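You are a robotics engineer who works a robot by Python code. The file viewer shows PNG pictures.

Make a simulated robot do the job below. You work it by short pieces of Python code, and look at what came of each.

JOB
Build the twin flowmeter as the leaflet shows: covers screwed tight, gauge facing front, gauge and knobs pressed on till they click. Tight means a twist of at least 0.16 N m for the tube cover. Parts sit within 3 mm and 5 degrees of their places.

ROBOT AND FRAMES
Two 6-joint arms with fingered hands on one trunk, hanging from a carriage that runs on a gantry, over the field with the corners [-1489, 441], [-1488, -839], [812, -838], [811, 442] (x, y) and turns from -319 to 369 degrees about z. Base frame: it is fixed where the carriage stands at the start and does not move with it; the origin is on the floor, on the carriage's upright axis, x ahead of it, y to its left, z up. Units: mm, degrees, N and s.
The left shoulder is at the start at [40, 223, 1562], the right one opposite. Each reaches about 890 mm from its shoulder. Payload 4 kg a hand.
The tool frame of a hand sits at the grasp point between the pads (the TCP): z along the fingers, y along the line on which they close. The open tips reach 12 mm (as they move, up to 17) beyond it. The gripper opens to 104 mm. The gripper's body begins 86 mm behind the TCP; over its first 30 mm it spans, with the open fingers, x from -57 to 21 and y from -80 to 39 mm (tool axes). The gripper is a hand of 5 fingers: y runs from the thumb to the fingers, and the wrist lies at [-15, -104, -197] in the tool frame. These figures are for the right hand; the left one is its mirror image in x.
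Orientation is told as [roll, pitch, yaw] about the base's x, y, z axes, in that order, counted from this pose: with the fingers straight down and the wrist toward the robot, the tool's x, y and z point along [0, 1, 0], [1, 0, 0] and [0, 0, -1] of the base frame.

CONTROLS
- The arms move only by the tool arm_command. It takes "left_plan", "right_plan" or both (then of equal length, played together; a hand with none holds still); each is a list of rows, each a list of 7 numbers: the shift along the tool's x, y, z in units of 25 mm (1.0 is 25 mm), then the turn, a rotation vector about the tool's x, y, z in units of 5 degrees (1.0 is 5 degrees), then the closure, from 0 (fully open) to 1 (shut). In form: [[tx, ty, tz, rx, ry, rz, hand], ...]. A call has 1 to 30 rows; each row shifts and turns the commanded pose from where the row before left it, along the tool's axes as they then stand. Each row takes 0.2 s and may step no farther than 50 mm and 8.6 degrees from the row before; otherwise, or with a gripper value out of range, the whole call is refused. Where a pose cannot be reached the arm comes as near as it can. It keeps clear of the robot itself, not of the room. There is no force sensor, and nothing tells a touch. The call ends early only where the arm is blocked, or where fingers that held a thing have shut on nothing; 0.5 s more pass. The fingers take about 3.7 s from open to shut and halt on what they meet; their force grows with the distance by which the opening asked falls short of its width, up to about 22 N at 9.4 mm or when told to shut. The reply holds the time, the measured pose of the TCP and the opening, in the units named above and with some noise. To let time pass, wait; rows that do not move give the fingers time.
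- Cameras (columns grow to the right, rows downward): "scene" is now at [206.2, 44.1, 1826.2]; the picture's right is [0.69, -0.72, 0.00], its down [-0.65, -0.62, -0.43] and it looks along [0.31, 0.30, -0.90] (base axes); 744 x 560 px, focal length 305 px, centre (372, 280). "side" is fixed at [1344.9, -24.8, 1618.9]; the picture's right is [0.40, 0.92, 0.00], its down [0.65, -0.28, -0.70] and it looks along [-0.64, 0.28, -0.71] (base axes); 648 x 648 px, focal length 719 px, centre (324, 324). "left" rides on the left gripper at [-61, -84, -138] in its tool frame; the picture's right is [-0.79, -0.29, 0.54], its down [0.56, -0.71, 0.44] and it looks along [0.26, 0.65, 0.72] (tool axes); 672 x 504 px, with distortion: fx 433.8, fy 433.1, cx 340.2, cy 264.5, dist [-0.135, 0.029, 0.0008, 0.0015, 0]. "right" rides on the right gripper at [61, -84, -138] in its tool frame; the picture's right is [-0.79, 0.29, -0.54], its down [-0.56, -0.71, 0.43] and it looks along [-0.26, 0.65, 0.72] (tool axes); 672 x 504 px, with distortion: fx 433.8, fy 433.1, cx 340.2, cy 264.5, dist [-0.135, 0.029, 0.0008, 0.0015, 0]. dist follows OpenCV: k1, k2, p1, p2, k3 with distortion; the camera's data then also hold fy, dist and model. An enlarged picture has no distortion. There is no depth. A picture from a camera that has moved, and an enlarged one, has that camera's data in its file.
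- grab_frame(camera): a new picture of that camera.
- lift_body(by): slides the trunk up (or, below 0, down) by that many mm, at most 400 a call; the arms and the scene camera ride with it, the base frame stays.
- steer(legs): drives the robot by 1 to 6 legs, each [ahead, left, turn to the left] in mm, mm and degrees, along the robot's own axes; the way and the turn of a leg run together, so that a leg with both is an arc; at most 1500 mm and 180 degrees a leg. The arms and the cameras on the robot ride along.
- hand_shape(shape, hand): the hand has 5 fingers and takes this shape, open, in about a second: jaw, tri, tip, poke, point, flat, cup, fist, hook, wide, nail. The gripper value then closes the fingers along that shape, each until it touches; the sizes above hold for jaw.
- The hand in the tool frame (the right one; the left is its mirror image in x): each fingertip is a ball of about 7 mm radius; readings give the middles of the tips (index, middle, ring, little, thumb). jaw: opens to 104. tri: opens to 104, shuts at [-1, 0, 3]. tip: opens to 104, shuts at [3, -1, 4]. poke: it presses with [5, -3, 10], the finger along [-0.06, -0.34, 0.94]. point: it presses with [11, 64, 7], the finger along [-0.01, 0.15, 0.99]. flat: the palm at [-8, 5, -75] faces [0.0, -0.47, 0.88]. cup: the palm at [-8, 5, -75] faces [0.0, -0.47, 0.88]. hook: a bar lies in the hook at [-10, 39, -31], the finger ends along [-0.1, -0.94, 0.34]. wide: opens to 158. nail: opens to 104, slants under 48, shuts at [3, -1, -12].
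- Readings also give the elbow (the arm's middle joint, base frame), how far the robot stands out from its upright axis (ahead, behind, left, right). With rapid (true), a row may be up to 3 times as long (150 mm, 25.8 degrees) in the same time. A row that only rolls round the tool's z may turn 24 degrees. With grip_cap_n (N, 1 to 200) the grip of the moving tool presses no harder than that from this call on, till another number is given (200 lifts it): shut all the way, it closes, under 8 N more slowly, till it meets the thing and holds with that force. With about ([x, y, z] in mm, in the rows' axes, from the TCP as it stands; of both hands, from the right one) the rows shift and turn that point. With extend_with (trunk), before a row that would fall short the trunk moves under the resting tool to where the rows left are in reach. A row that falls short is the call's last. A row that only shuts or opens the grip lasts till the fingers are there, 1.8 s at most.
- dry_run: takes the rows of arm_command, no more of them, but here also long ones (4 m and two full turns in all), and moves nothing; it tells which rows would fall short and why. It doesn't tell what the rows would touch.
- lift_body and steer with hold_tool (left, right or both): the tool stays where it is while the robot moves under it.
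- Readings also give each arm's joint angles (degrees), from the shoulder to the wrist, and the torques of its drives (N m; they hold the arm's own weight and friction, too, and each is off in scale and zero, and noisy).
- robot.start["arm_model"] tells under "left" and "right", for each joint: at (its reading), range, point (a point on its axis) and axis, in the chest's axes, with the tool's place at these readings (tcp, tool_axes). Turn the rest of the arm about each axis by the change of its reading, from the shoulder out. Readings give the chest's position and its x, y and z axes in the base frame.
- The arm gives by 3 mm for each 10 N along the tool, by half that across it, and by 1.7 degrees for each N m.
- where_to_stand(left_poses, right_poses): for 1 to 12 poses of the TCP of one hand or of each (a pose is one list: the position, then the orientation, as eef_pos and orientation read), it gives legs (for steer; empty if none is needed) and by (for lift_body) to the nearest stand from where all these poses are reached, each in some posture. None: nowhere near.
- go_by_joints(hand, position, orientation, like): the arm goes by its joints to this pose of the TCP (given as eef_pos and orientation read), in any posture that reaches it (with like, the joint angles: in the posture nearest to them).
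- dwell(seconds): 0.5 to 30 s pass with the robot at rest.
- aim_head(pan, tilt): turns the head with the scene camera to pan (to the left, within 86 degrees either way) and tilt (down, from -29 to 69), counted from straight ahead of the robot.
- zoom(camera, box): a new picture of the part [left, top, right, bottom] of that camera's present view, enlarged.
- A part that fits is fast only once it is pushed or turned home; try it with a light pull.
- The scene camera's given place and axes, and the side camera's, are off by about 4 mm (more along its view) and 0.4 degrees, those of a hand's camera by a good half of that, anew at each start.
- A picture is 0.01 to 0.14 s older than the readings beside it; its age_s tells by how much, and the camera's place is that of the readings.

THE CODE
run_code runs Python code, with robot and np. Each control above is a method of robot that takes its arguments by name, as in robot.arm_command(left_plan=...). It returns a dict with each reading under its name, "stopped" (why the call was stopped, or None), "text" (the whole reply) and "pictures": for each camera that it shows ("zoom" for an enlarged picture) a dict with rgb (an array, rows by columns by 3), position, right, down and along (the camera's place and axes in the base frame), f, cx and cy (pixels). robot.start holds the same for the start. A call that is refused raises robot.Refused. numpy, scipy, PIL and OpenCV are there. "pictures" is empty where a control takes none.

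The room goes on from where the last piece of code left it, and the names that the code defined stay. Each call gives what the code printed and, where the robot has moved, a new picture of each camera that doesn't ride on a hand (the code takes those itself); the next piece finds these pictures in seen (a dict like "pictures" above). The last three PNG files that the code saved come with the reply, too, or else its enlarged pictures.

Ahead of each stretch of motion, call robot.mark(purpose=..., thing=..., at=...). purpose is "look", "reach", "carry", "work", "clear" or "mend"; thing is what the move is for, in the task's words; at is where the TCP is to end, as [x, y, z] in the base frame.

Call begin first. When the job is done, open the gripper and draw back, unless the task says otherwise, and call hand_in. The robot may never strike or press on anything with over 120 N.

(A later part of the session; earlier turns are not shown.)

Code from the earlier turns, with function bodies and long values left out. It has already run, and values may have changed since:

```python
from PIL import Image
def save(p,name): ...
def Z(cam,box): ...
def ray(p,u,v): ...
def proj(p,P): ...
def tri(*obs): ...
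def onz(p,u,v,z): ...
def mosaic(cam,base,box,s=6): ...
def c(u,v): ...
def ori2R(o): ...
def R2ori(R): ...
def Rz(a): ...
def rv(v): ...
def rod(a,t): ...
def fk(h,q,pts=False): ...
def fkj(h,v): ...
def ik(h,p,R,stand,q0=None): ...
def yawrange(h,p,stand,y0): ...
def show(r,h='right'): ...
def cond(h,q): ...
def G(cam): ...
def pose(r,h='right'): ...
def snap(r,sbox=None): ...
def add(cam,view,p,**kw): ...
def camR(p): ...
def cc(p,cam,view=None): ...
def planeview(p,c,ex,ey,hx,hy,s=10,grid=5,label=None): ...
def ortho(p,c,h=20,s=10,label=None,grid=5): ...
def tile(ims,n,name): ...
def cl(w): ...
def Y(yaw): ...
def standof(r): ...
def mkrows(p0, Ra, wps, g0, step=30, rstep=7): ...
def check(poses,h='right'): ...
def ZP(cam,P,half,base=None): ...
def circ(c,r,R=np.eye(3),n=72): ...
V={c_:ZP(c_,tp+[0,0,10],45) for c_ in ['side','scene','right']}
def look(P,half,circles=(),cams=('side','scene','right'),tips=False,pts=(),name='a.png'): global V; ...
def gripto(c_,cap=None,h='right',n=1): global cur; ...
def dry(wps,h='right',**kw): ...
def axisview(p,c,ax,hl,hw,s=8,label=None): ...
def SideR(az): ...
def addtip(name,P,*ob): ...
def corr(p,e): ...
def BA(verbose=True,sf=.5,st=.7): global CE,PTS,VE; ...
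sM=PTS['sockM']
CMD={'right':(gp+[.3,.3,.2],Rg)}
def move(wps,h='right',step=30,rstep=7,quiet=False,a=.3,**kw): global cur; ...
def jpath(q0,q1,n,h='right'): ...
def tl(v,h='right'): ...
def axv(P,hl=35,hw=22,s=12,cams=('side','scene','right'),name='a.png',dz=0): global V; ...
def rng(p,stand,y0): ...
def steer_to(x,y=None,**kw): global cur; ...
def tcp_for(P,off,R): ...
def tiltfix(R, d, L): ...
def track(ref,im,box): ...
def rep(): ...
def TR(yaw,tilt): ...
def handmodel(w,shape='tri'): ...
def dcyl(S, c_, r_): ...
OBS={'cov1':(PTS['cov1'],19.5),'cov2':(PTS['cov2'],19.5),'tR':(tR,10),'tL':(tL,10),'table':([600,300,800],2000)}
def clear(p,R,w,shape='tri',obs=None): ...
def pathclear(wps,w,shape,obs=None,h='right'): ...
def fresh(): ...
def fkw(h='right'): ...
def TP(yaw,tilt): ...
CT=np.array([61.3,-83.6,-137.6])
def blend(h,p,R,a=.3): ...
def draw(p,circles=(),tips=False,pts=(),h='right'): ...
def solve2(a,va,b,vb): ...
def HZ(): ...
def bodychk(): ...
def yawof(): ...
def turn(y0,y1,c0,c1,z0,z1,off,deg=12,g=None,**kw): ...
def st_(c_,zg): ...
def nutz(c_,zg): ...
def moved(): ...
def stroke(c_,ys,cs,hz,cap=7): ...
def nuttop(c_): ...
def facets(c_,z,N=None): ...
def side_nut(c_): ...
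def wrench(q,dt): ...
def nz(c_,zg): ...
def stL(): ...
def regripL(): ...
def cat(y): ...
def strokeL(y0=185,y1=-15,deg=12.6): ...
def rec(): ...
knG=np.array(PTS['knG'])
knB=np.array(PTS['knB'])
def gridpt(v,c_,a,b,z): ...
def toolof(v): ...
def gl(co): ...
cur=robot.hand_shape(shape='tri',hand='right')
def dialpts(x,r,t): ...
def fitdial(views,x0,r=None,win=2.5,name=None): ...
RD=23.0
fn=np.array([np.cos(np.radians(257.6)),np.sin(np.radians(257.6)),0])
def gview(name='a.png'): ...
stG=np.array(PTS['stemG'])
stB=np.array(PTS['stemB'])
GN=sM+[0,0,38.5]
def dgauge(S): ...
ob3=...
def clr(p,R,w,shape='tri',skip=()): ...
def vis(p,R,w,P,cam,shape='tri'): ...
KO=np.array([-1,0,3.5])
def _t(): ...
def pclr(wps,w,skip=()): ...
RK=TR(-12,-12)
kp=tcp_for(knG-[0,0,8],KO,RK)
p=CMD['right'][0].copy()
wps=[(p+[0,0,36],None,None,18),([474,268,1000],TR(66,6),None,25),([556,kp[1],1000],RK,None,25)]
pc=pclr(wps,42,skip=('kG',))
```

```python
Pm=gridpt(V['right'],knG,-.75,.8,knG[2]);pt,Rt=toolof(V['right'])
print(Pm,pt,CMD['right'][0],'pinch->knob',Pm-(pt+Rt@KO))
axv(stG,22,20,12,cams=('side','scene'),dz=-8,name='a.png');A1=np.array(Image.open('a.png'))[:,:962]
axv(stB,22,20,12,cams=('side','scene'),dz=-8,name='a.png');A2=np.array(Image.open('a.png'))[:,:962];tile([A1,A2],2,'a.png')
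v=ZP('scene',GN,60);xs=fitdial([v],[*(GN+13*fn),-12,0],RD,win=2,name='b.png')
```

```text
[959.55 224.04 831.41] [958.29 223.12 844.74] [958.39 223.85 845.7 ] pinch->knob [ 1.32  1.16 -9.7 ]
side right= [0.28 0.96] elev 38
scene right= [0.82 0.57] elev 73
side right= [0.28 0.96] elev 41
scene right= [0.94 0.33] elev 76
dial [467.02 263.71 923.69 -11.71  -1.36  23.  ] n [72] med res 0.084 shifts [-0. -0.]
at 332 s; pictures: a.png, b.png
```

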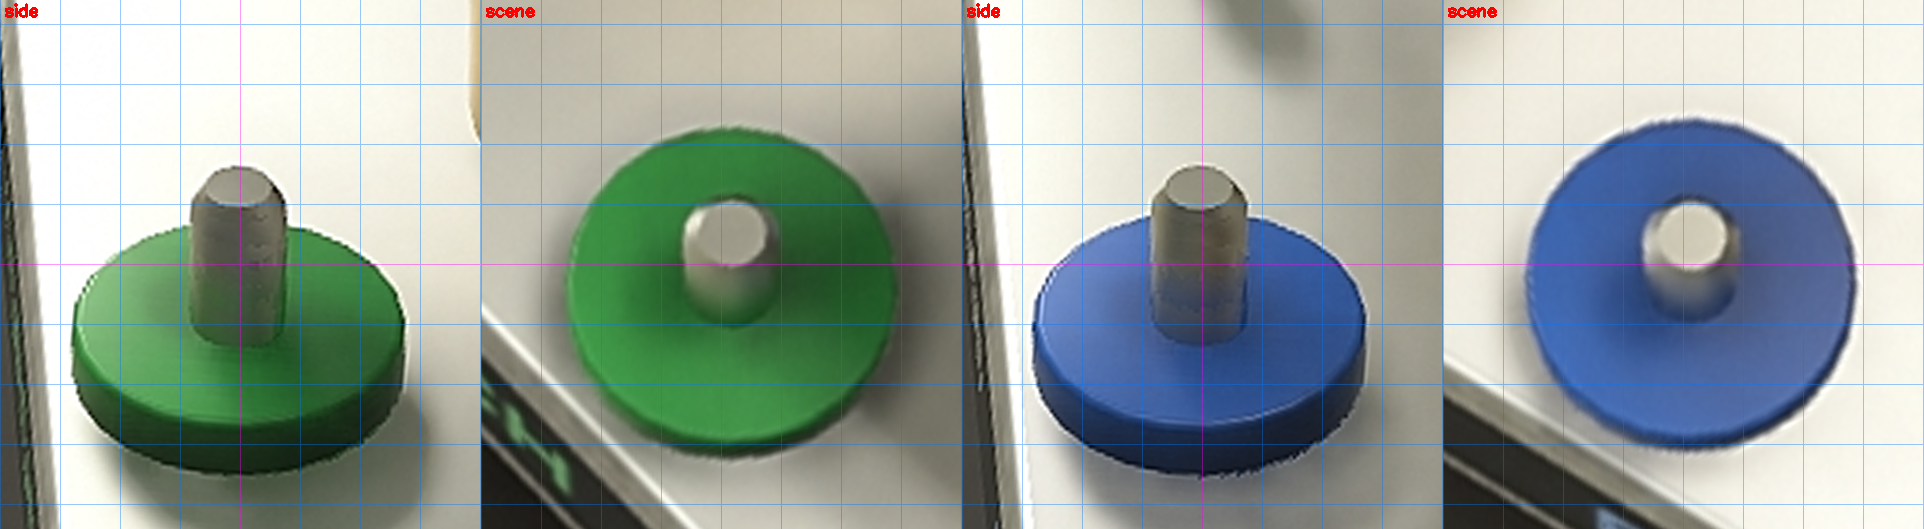

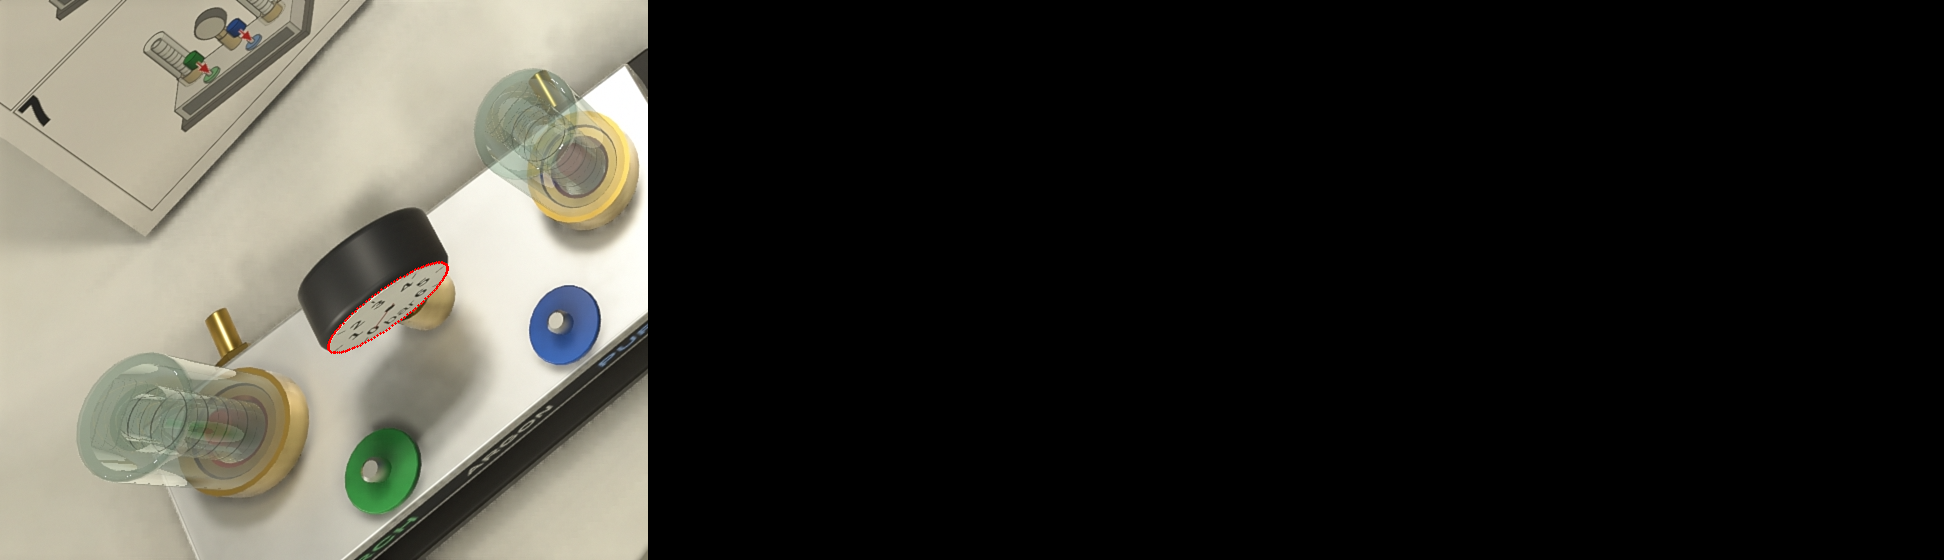

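```python
move([(CMD['right'][0]+[1.5,1.0,-18.3],RK,cl(33),6.2)],a=0)
gripto(cl(14),6)
axv(knG,30,25,12,dz=-8)
pt,Rt=toolof(V['right']);print('pinch',pt+Rt@KO,CMD['right'][0]+RK@KO,knG)
ref0=HZ();Image.fromarray(ref0['rgb']).save('b.png')
```

```text
t 334.2 stopped None pos [959.4, 223.7, 827.9] ori [12.0, 0.0, -12.1] w 34.1
  q [0.2, 7.4, 0.0, 76.4, -32.2, -76.1, 113.3] tau [5.96, 3.86, -2.44, 6.65, -1.2, -0.11, 0.12] chest [512.3, -176.7, 1419.4] [513.6, -176.8, 89.5]
  tips [[8.8, 22.8, 4.5], [-9.7, 23.5, 4.1], [-26.0, -6.8, -54.9], [-42.0, -9.7, -62.5], [0.6, -25.2, 2.9]]
  err [-0.49 -1.15  0.5 ] margin [ 30. 100.] rows 3
t 335.7 stopped None pos [959.3, 223.7, 827.8] ori [12.0, 0.0, -12.1] w 19.1
  q [0.2, 7.4, 0.0, 76.4, -32.2, -76.1, 113.3] tau [6.42, 4.71, -2.33, 6.88, -1.18, -0.09, 0.01] chest [512.3, -176.7, 1419.4] [513.6, -176.8, 89.5]
  tips [[7.3, 17.1, 4.1], [-10.5, 16.4, 4.0], [-26.4, -6.8, -60.5], [-41.8, -10.3, -65.7], [0.4, -16.7, 2.4]]
side right= [0.54 0.84] elev 60
scene right= [ 0.45 -0.89] elev 64
right right= [-0.52 -0.85] elev 60
pinch [957.16 223.25 823.68] [959.84 224.61 823.76] [958.38 223.88 831.41]
at 336 s; pictures: scene, side, a.png, b.png
```

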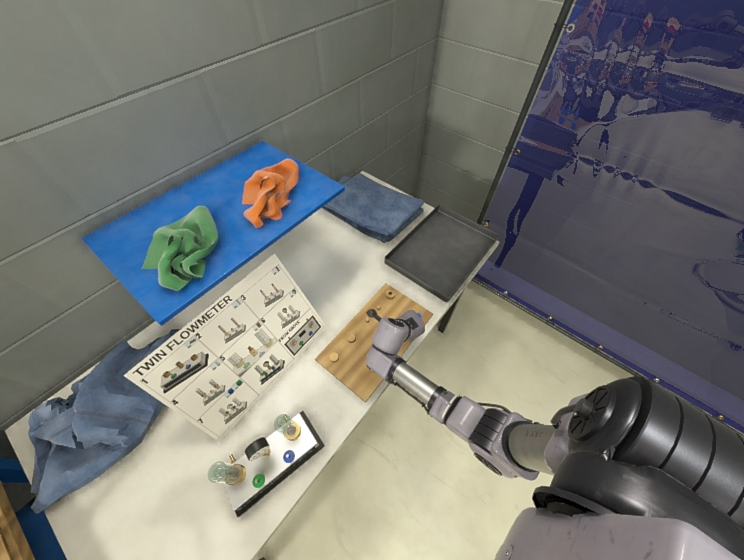

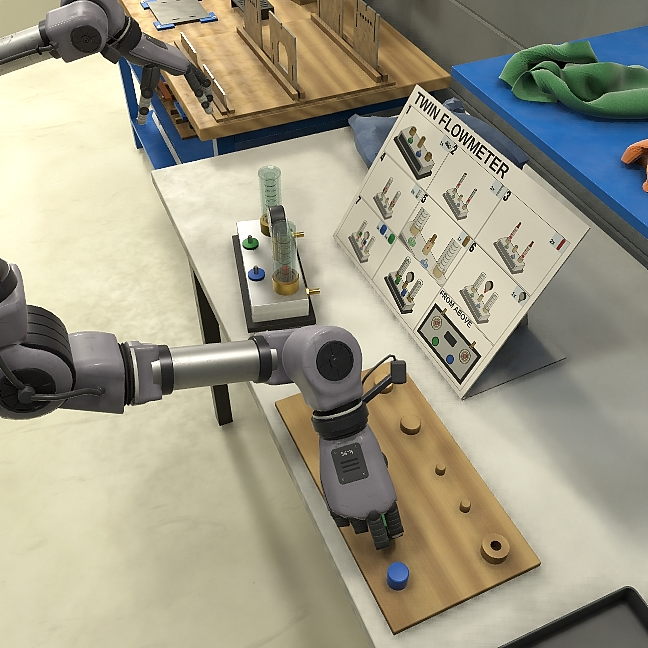

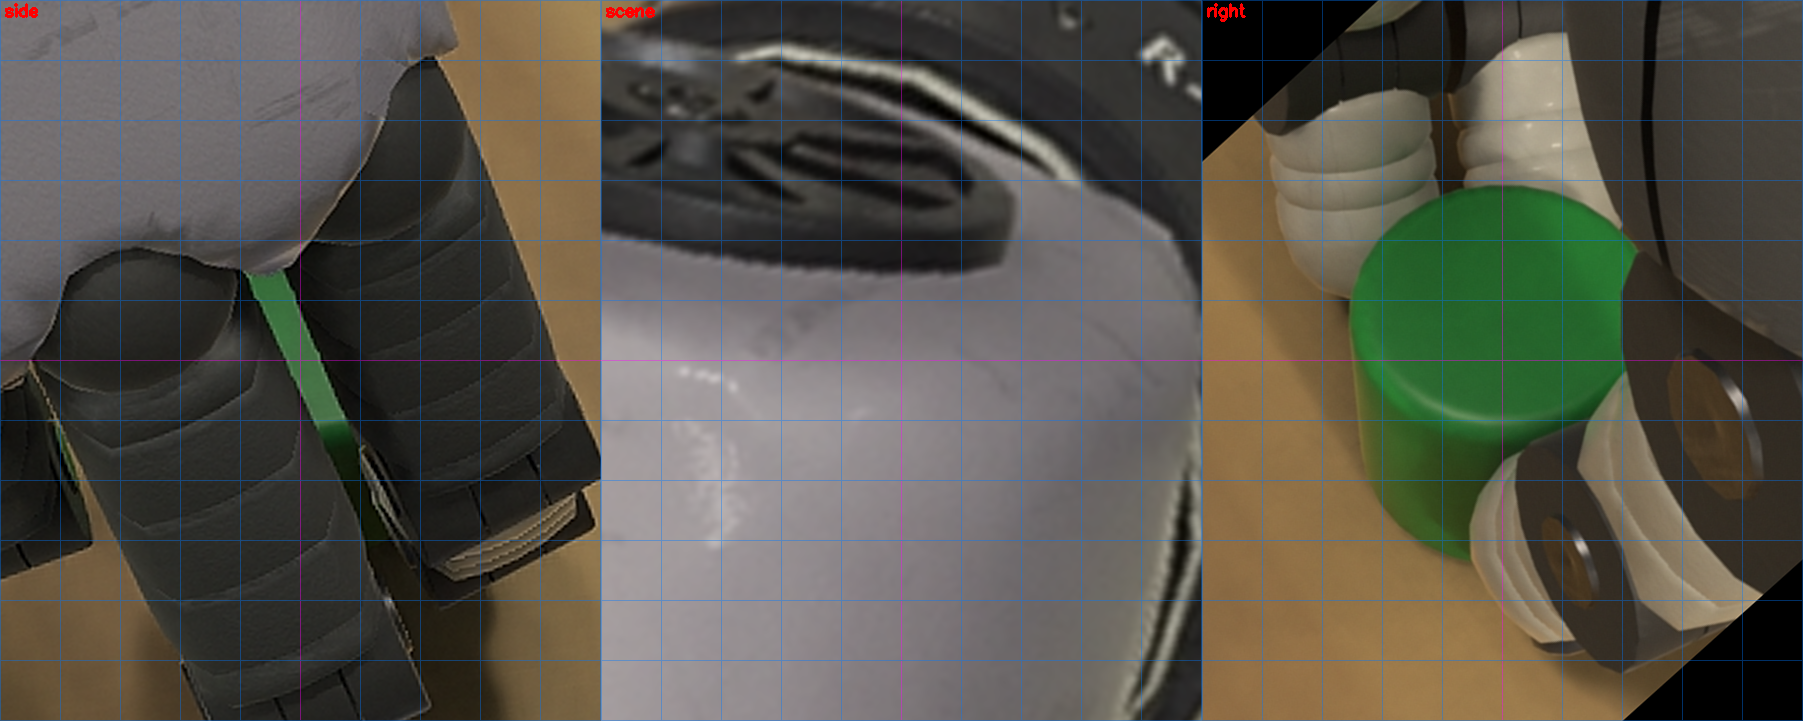

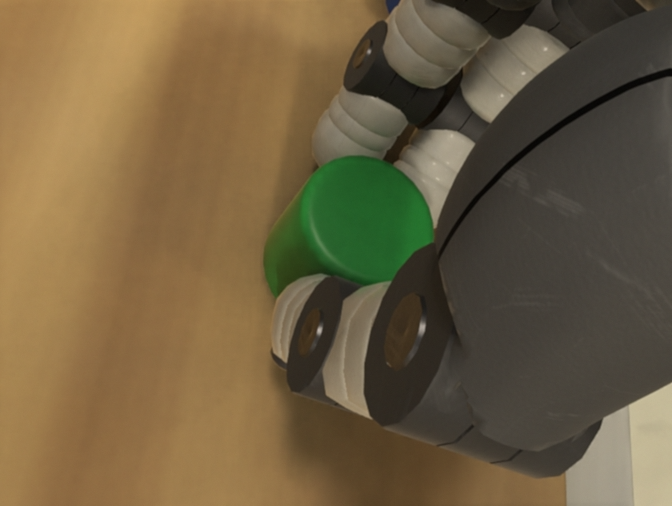

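```python
Pm=gridpt(V['right'],knG-[0,0,8],.25,4.3,knG[2]);KT=Rt.T@(Pm-pt);print(KT)
tgt=tcp_for(stG+[0,0,21.4+4],KT,RK);p=CMD['right'][0].copy();dx=standof(cur)[0]-48
robot.mark(purpose='carry',thing='green knob',at=(tgt-[0,0,18]).tolist())
move([(p+[0,0,24],RK,None,8),(p+[-18,0,80],RK,None,22),([tgt[0]+dx-3,tgt[1]-14,1002],RK,None,28)])
assert cur['right_gripper_width']>16
steer_to(48,-180)
assert cur['right_gripper_width']>16
wps=[(np.r_[tgt[:2]+12*fn[:2],988],RK,None,15),(tgt+[0,0,14],RK,None,18),(tgt,RK,None,7)]
pc=pclr(wps,22,skip=('kG',));print(pc);assert min(pc.values())>8
move(wps)
axv(stG,32,25,12,dz=4)
ref1=HZ();tile([ref0['rgb'],ref1['rgb']],2,'b.png')
```

```text
[ 1.2   1.12 -3.93]
t 338.4 stopped None pos [879.2, 228.0, 1002.6] ori [12.0, 0.0, -12.1] w 19.4
  q [3.2, -4.4, 0.0, 106.6, -44.2, -102.0, 92.8] tau [6.42, -0.05, -2.34, 6.52, -1.06, 0.45, 0.01] chest [512.4, -176.7, 1419.4] [513.6, -176.8, 89.5]
  tips [[7.3, 17.1, 4.1], [-10.5, 16.4, 4.0], [-26.6, -5.1, -66.0], [-43.0, -6.7, -69.5], [0.4, -16.7, 2.4]]
  err [-1.49  0.27  0.6 ] margin [ 13. 101.] rows 11
t 341.4 stopped None pos [419.1, 224.7, 1002.5] ori [12.0, 0.1, -11.9] w 18.1
  q [3.2, -4.3, 0.0, 106.6, -44.1, -102.0, 92.8] tau [6.47, 0.09, -2.88, 6.75, -1.06, 0.29, 0.03] chest [51.3, -182.1, 1420.1] [51.9, -178.4, 89.4]
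  tips [[7.3, 17.1, 4.1], [-10.1, 13.9, 4.1], [-26.6, -5.1, -66.0], [-43.0, -6.7, -69.5], [1.1, -16.2, 3.0]]
{'tL': 18, 'tR': 61, 'post': 20, 'body': 29, 'gauge': 15}
t 344.2 stopped None pos [420.9, 242.7, 891.1] ori [12.0, 0.0, -11.9] w 18.7
  q [2.4, -3.0, 0.0, 86.6, -41.6, -86.9, 107.0] tau [7.27, 1.04, -2.72, 6.87, -1.18, 0.07, 0.07] chest [51.1, -182.2, 1420.1] [51.5, -178.4, 89.4]
  tips [[7.3, 17.1, 4.1], [-9.6, 15.8, 3.8], [-26.6, -5.1, -66.0], [-43.0, -6.7, -69.5], [0.0, -16.9, 3.4]]
  err [ 1.51  0.97 -0.35] margin [ 14. 103.] rows 9
side right= [0.28 0.96] elev 38
scene right= [ 0.57 -0.82] elev 65
right right= [-0.53 -0.85] elev 61
at 344 s; pictures: scene, side, a.png, b.png
```

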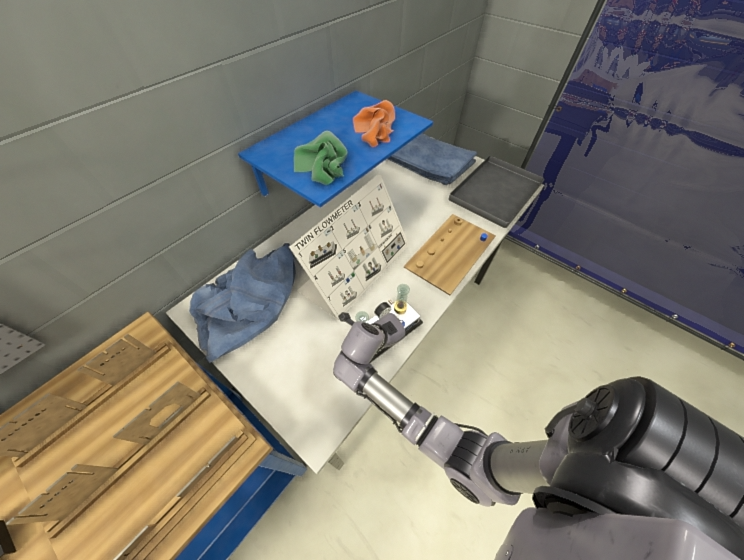

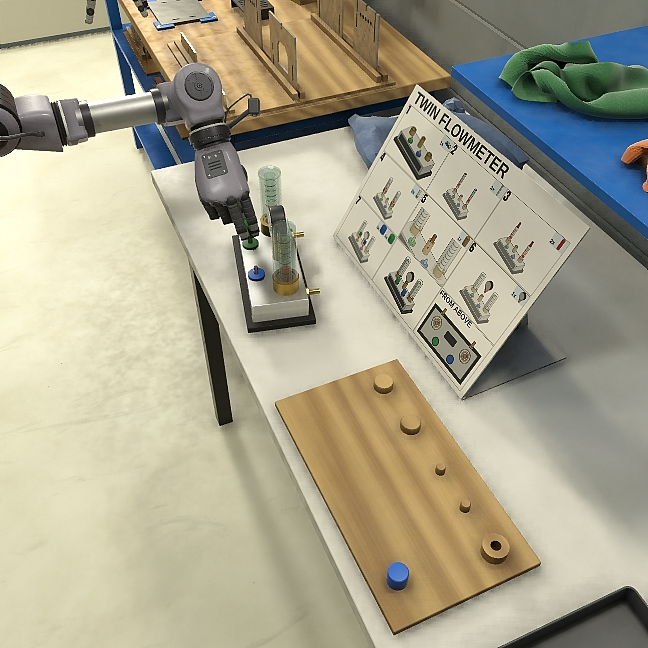

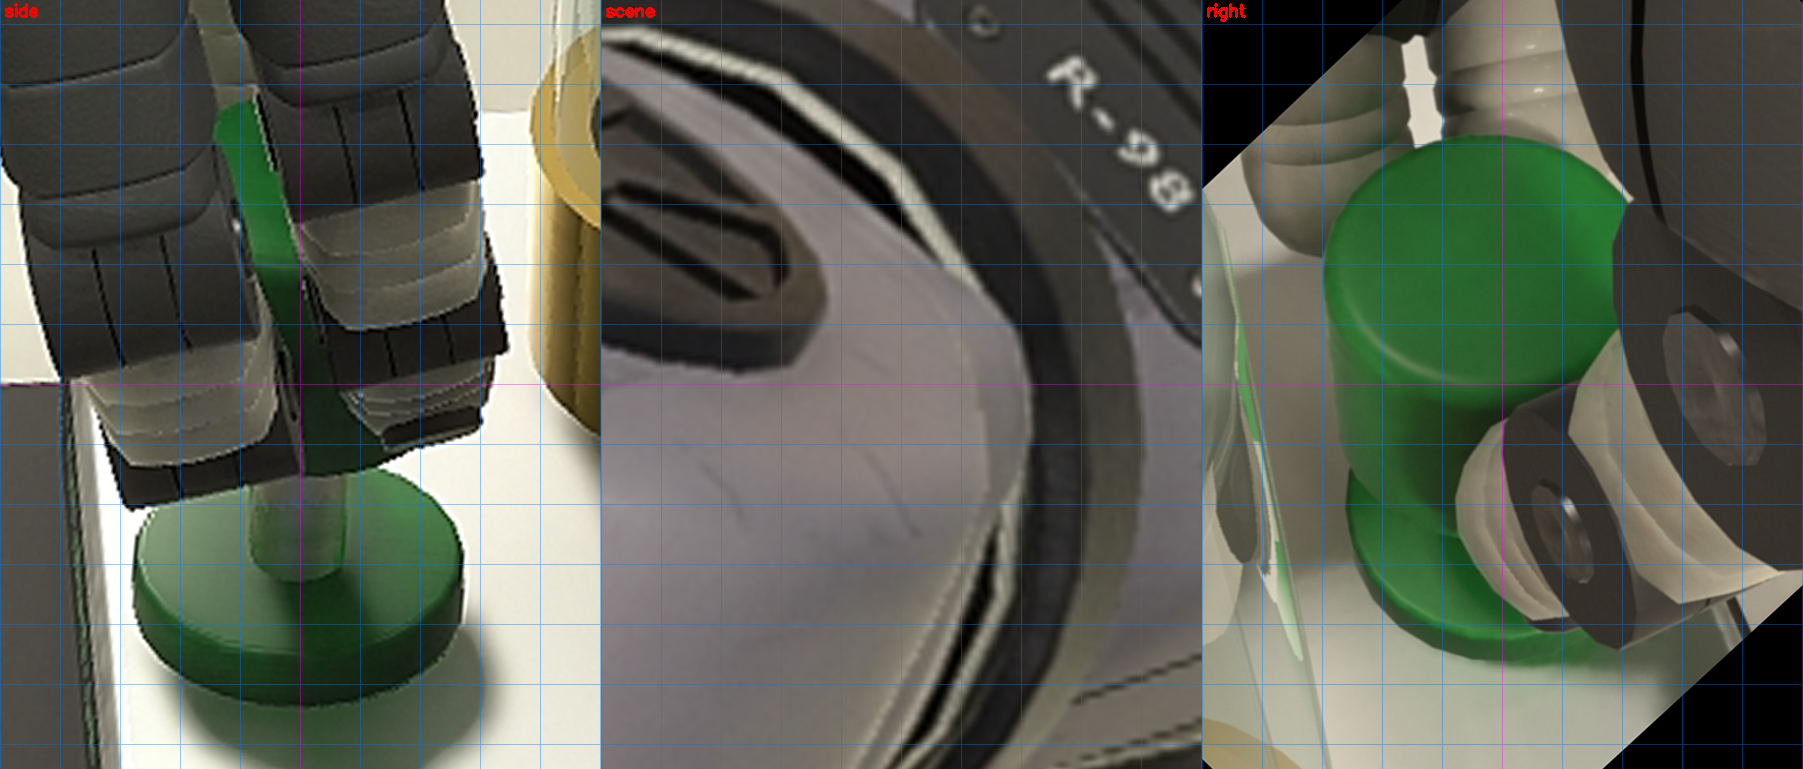

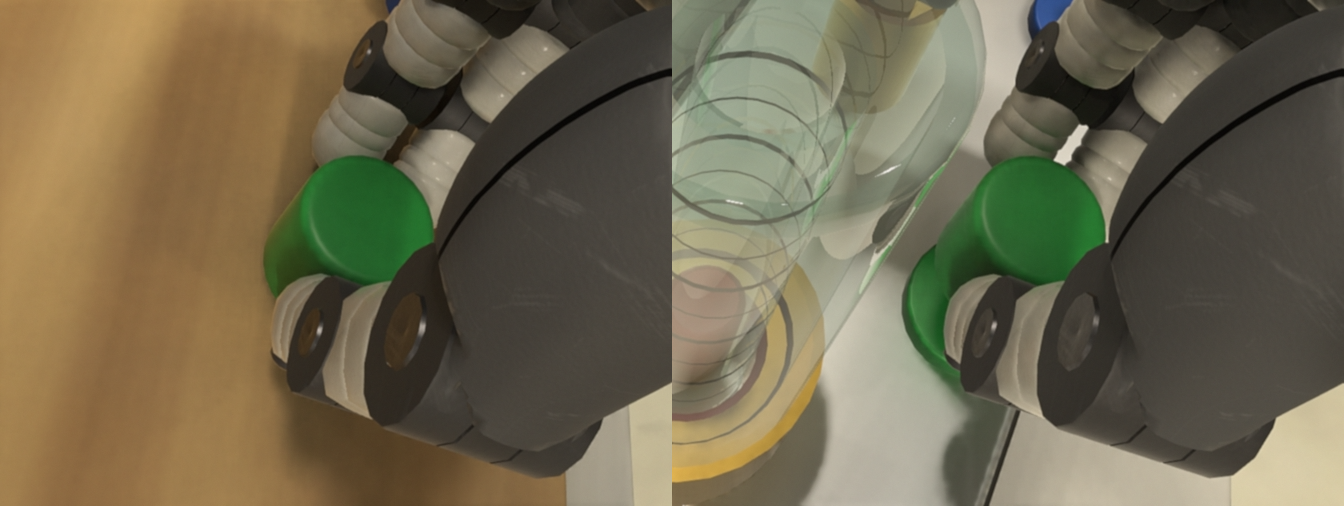

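```python
tau0=np.array(cur['right_joint torques']);RKc=CMD['right'][1]
p=CMD['right'][0]+[-.8,-.75,0];pk=p.copy()
move([(p-[0,0,2],RKc,None,2.5),(p-[0,0,10],RKc,None,2.7)],a=0)
print(wrench(cur['right_joint angles'],np.array(cur['right_joint torques'])-tau0)[0])
axv(stG,32,25,12,dz=4,cams=('side','right'))
ref2=HZ();tile([ref1['rgb'],ref2['rgb']],2,'b.png')
```

```text
t 345.5 stopped None pos [419.7, 241.5, 883.1] ori [12.0, 0.0, -12.0] w 18.7
  q [2.2, -3.0, 0.0, 85.0, -41.8, -85.5, 108.2] tau [7.24, 0.96, -2.25, 7.13, -1.04, 0.09, 0.12] chest [51.1, -182.2, 1420.1] [51.5, -178.4, 89.4]
  tips [[7.3, 17.1, 4.1], [-9.6, 15.8, 3.8], [-26.6, -5.1, -66.0], [-43.0, -6.7, -69.5], [0.0, -16.9, 3.4]]
  err [1.05 0.09 1.77] margin [ 20. 107.] rows 4
[ 0.09 -0.51  0.09  0.    0.    0.07]
side right= [0.28 0.96] elev 38
right right= [-0.52 -0.85] elev 60
at 345 s; pictures: scene, side, a.png, b.png
```

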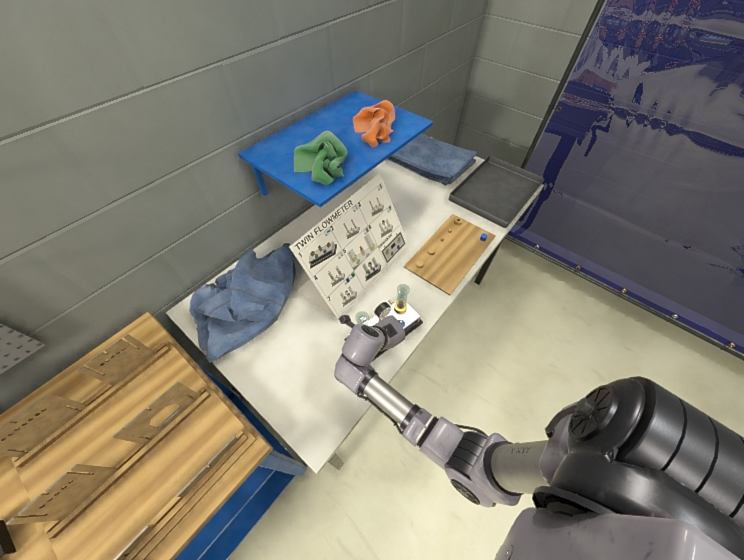

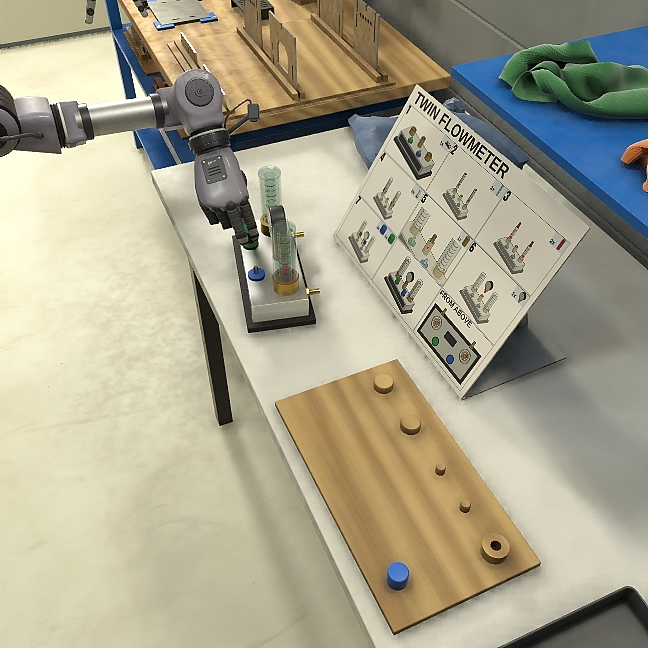

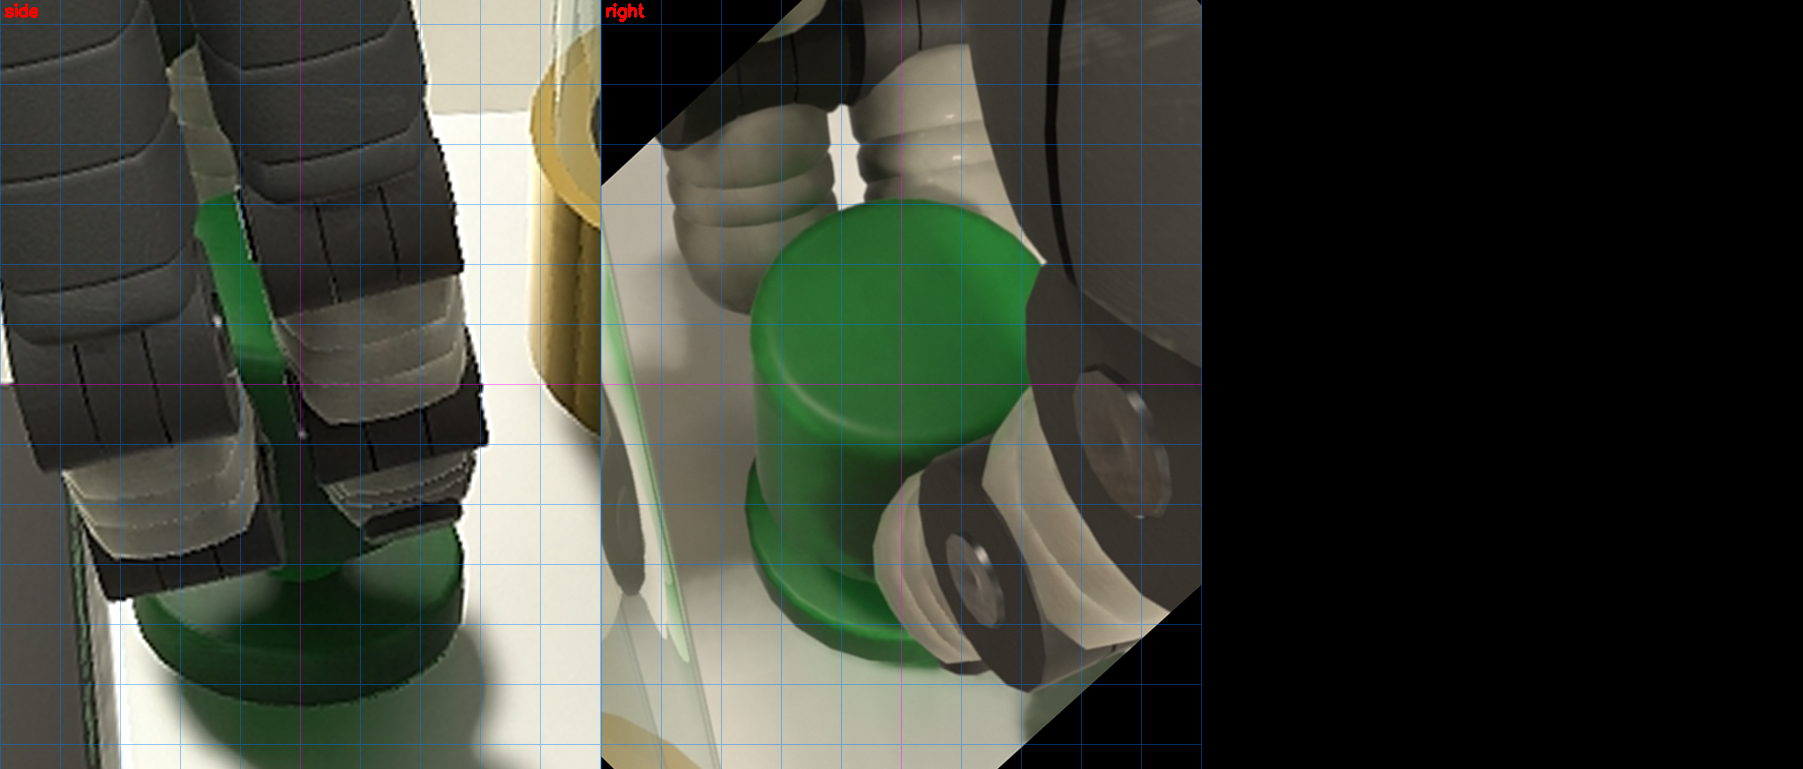

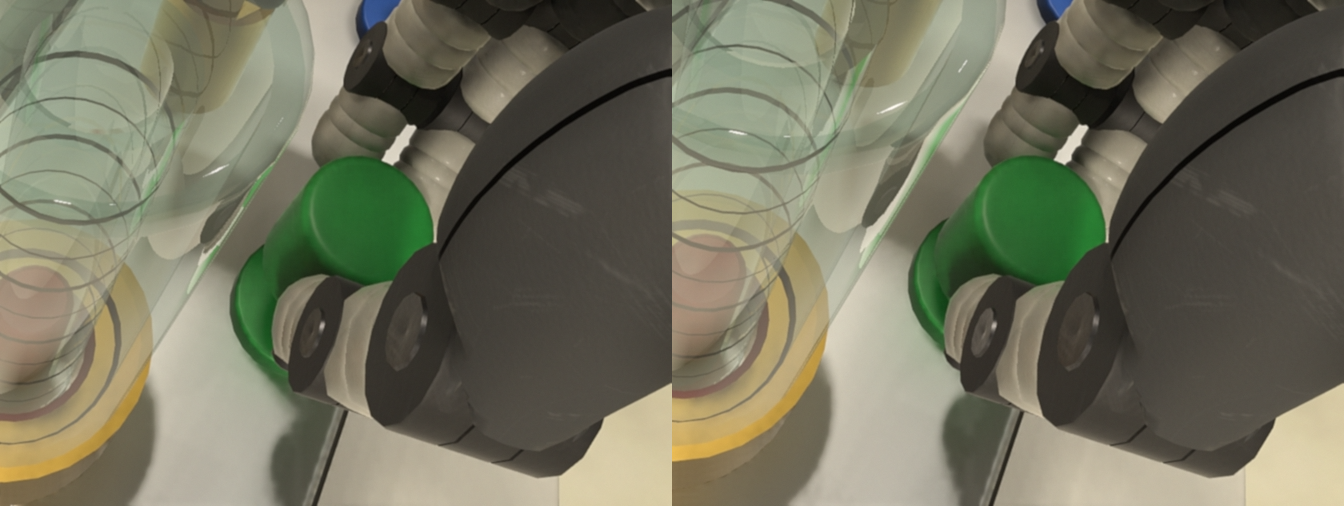

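```python
def kview(P):
    axv(P,26,19,12,dz=-2,cams=('side','right'));return np.array(Image.open('a.png'))[:,:914]
robot.mark(purpose='work',thing='green knob',at=(pk-[0,0,18]).tolist())
move([(pk-[0,0,17],RKc,cl(10),2.4),(pk-[0,0,24],RKc,cl(10),1.75)],a=0,grip_cap_n=16)
print(wrench(cur['right_joint angles'],np.array(cur['right_joint torques'])-tau0)[0],CMD['right'][0],fresh()[0])
k1=kview(stG)
ref3=HZ();tile([ref2['rgb'],ref3['rgb']],2,'b.png')
```

```text
t 347.0 stopped None pos [419.3, 241.6, 872.5] ori [12.2, -0.3, -12.0] w 18.4
  q [2.2, -3.0, 0.0, 83.0, -42.0, -84.1, 109.6] tau [4.96, -0.77, -2.33, 4.37, -0.09, 0.44, 0.03] chest [51.2, -182.1, 1420.3] [51.5, -178.4, 89.4]
  tips [[6.6, 15.0, 3.1], [-9.4, 15.0, 2.8], [-26.6, -5.1, -66.0], [-42.9, -7.9, -70.7], [-0.2, -16.1, 3.4]]
  err [0.65 0.19 5.17] margin [ 20. 105.] rows 7
[ 0.42 -0.5   8.01 -0.01  0.01 -0.  ] [418.65 241.41 867.33] [419.06 243.63 871.31]
side right= [0.28 0.96] elev 38
right right= [-0.53 -0.85] elev 59
at 347 s; pictures: scene, side, a.png, b.png
```

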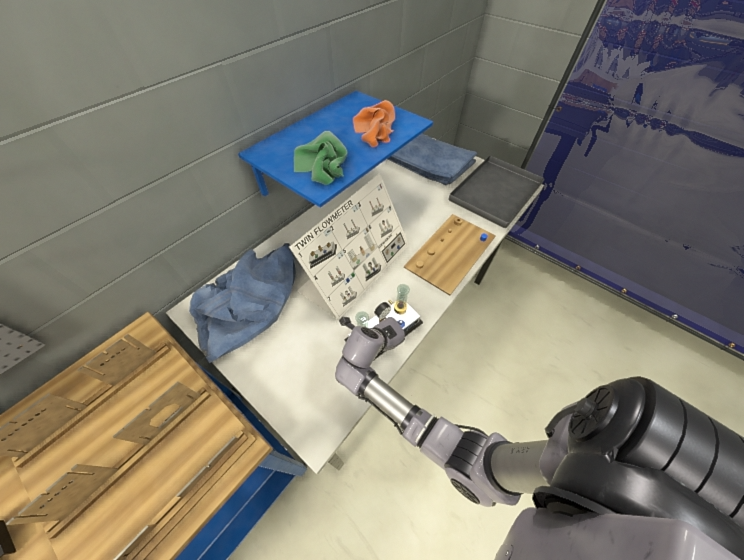

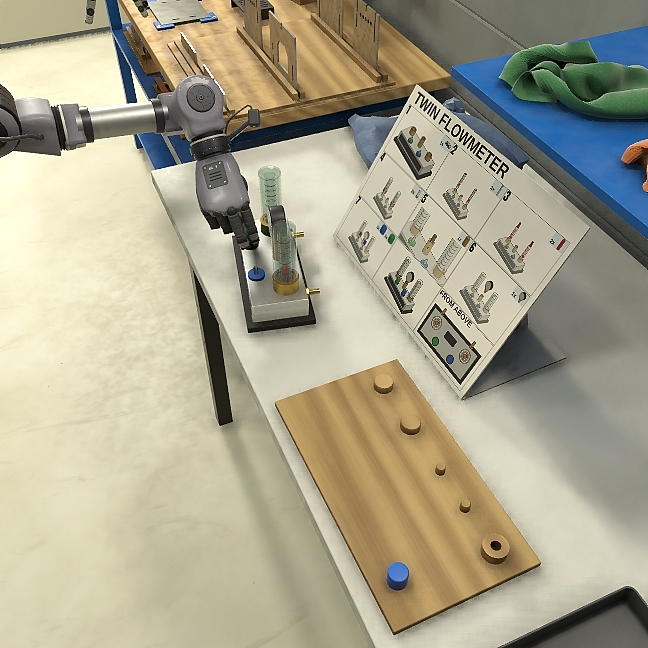

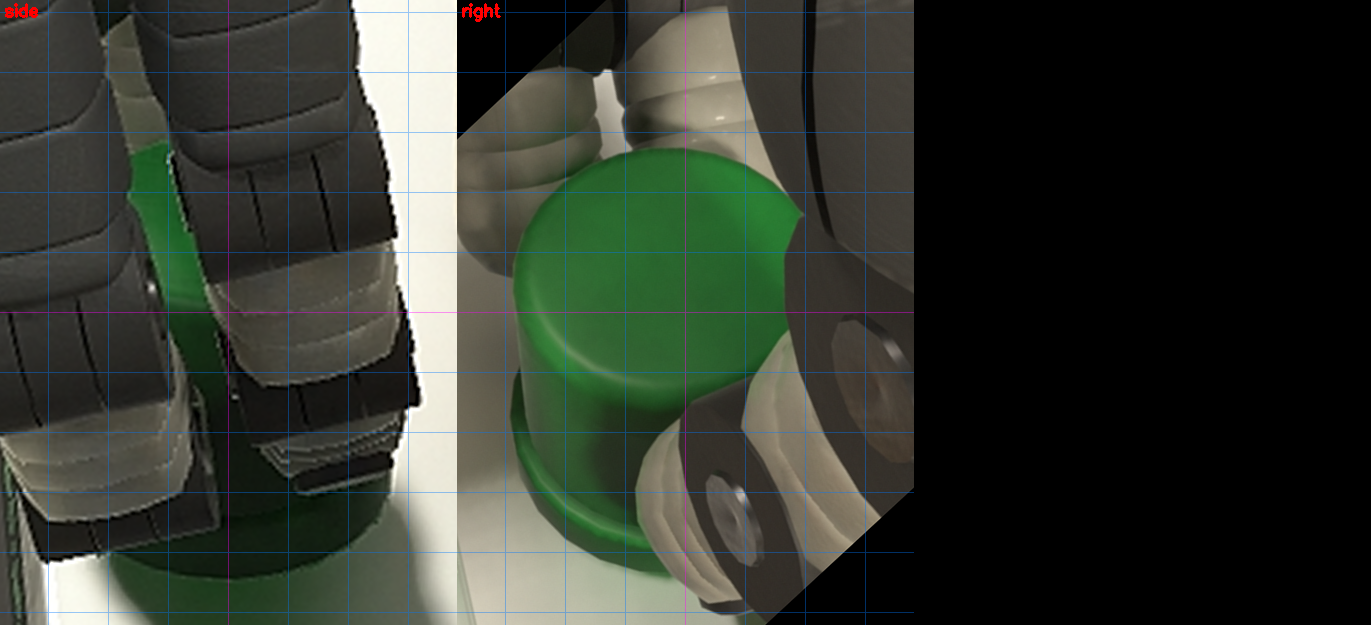

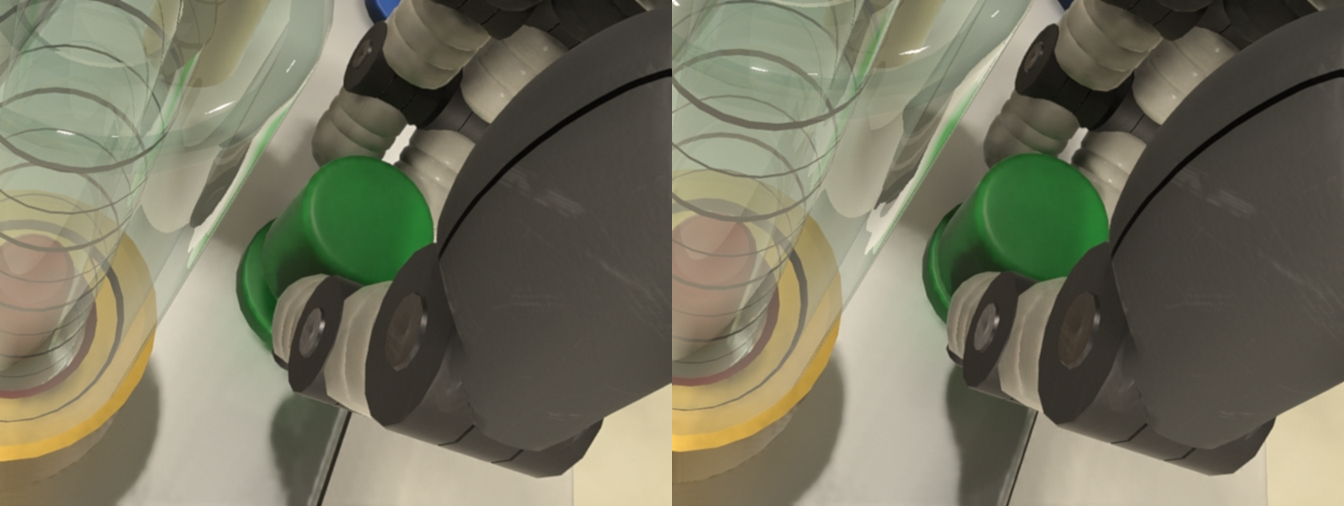

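```python
move([(pk-[0,0,27],RKc,None,1.5)],a=0)
print(wrench(cur['right_joint angles'],np.array(cur['right_joint torques'])-tau0)[0],CMD['right'][0],fresh()[0])
k2=kview(stG)
move([(pk-[0,0,19],RKc,None,4.1),(pk-[0,0,16.3],RKc,None,1.4)],a=0)
print(wrench(cur['right_joint angles'],np.array(cur['right_joint torques'])-tau0)[0],CMD['right'][0],fresh()[0])
k3=kview(stG);tile([k2,k3],2,'a.png')
ref4=HZ();tile([ref3['rgb'],ref4['rgb']],2,'b.png')
```

```text
t 347.7 stopped None pos [420.2, 242.4, 871.5] ori [12.3, -0.3, -12.0] w 18.7
  q [2.2, -3.0, 0.0, 82.8, -42.1, -83.8, 109.9] tau [3.12, -0.3, -2.2, 3.17, 0.78, 0.55, -0.01] chest [51.4, -181.9, 1420.3] [51.5, -178.4, 89.4]
  tips [[6.6, 15.0, 3.1], [-9.4, 15.0, 2.8], [-26.6, -5.1, -66.0], [-42.9, -7.9, -70.7], [-0.7, -16.7, 3.5]]
  err [1.55 0.99 7.17] margin [ 20. 105.] rows 2
[ 0.58  0.55 14.18  0.    0.01  0.  ] [418.65 241.41 864.33] [419.49 242.23 871.19]
side right= [0.28 0.96] elev 38
right right= [-0.52 -0.86] elev 59
t 348.7 stopped None pos [419.8, 242.7, 873.1] ori [11.9, -0.1, -11.9] w 17.7
  q [2.3, -2.9, 0.0, 83.3, -41.8, -84.4, 109.2] tau [6.77, 0.15, -2.31, 8.69, -1.65, -0.36, 0.07] chest [51.1, -182.2, 1420.0] [51.5, -178.4, 89.4]
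  tips [[6.5, 15.7, 3.5], [-10.3, 15.4, 4.1], [-26.6, -5.1, -66.0], [-42.9, -7.9, -70.7], [-0.6, -16.0, 3.6]]
  err [ 1.15  1.29 -1.93] margin [ 20. 105.] rows 4
[-2.36 -2.07 -6.15  0.    0.02  0.04] [418.65 241.41 875.03] [418.24 243.03 871.78]
side right= [0.28 0.96] elev 38
right right= [-0.53 -0.85] elev 59
at 349 s; pictures: scene, side, a.png, b.png
```

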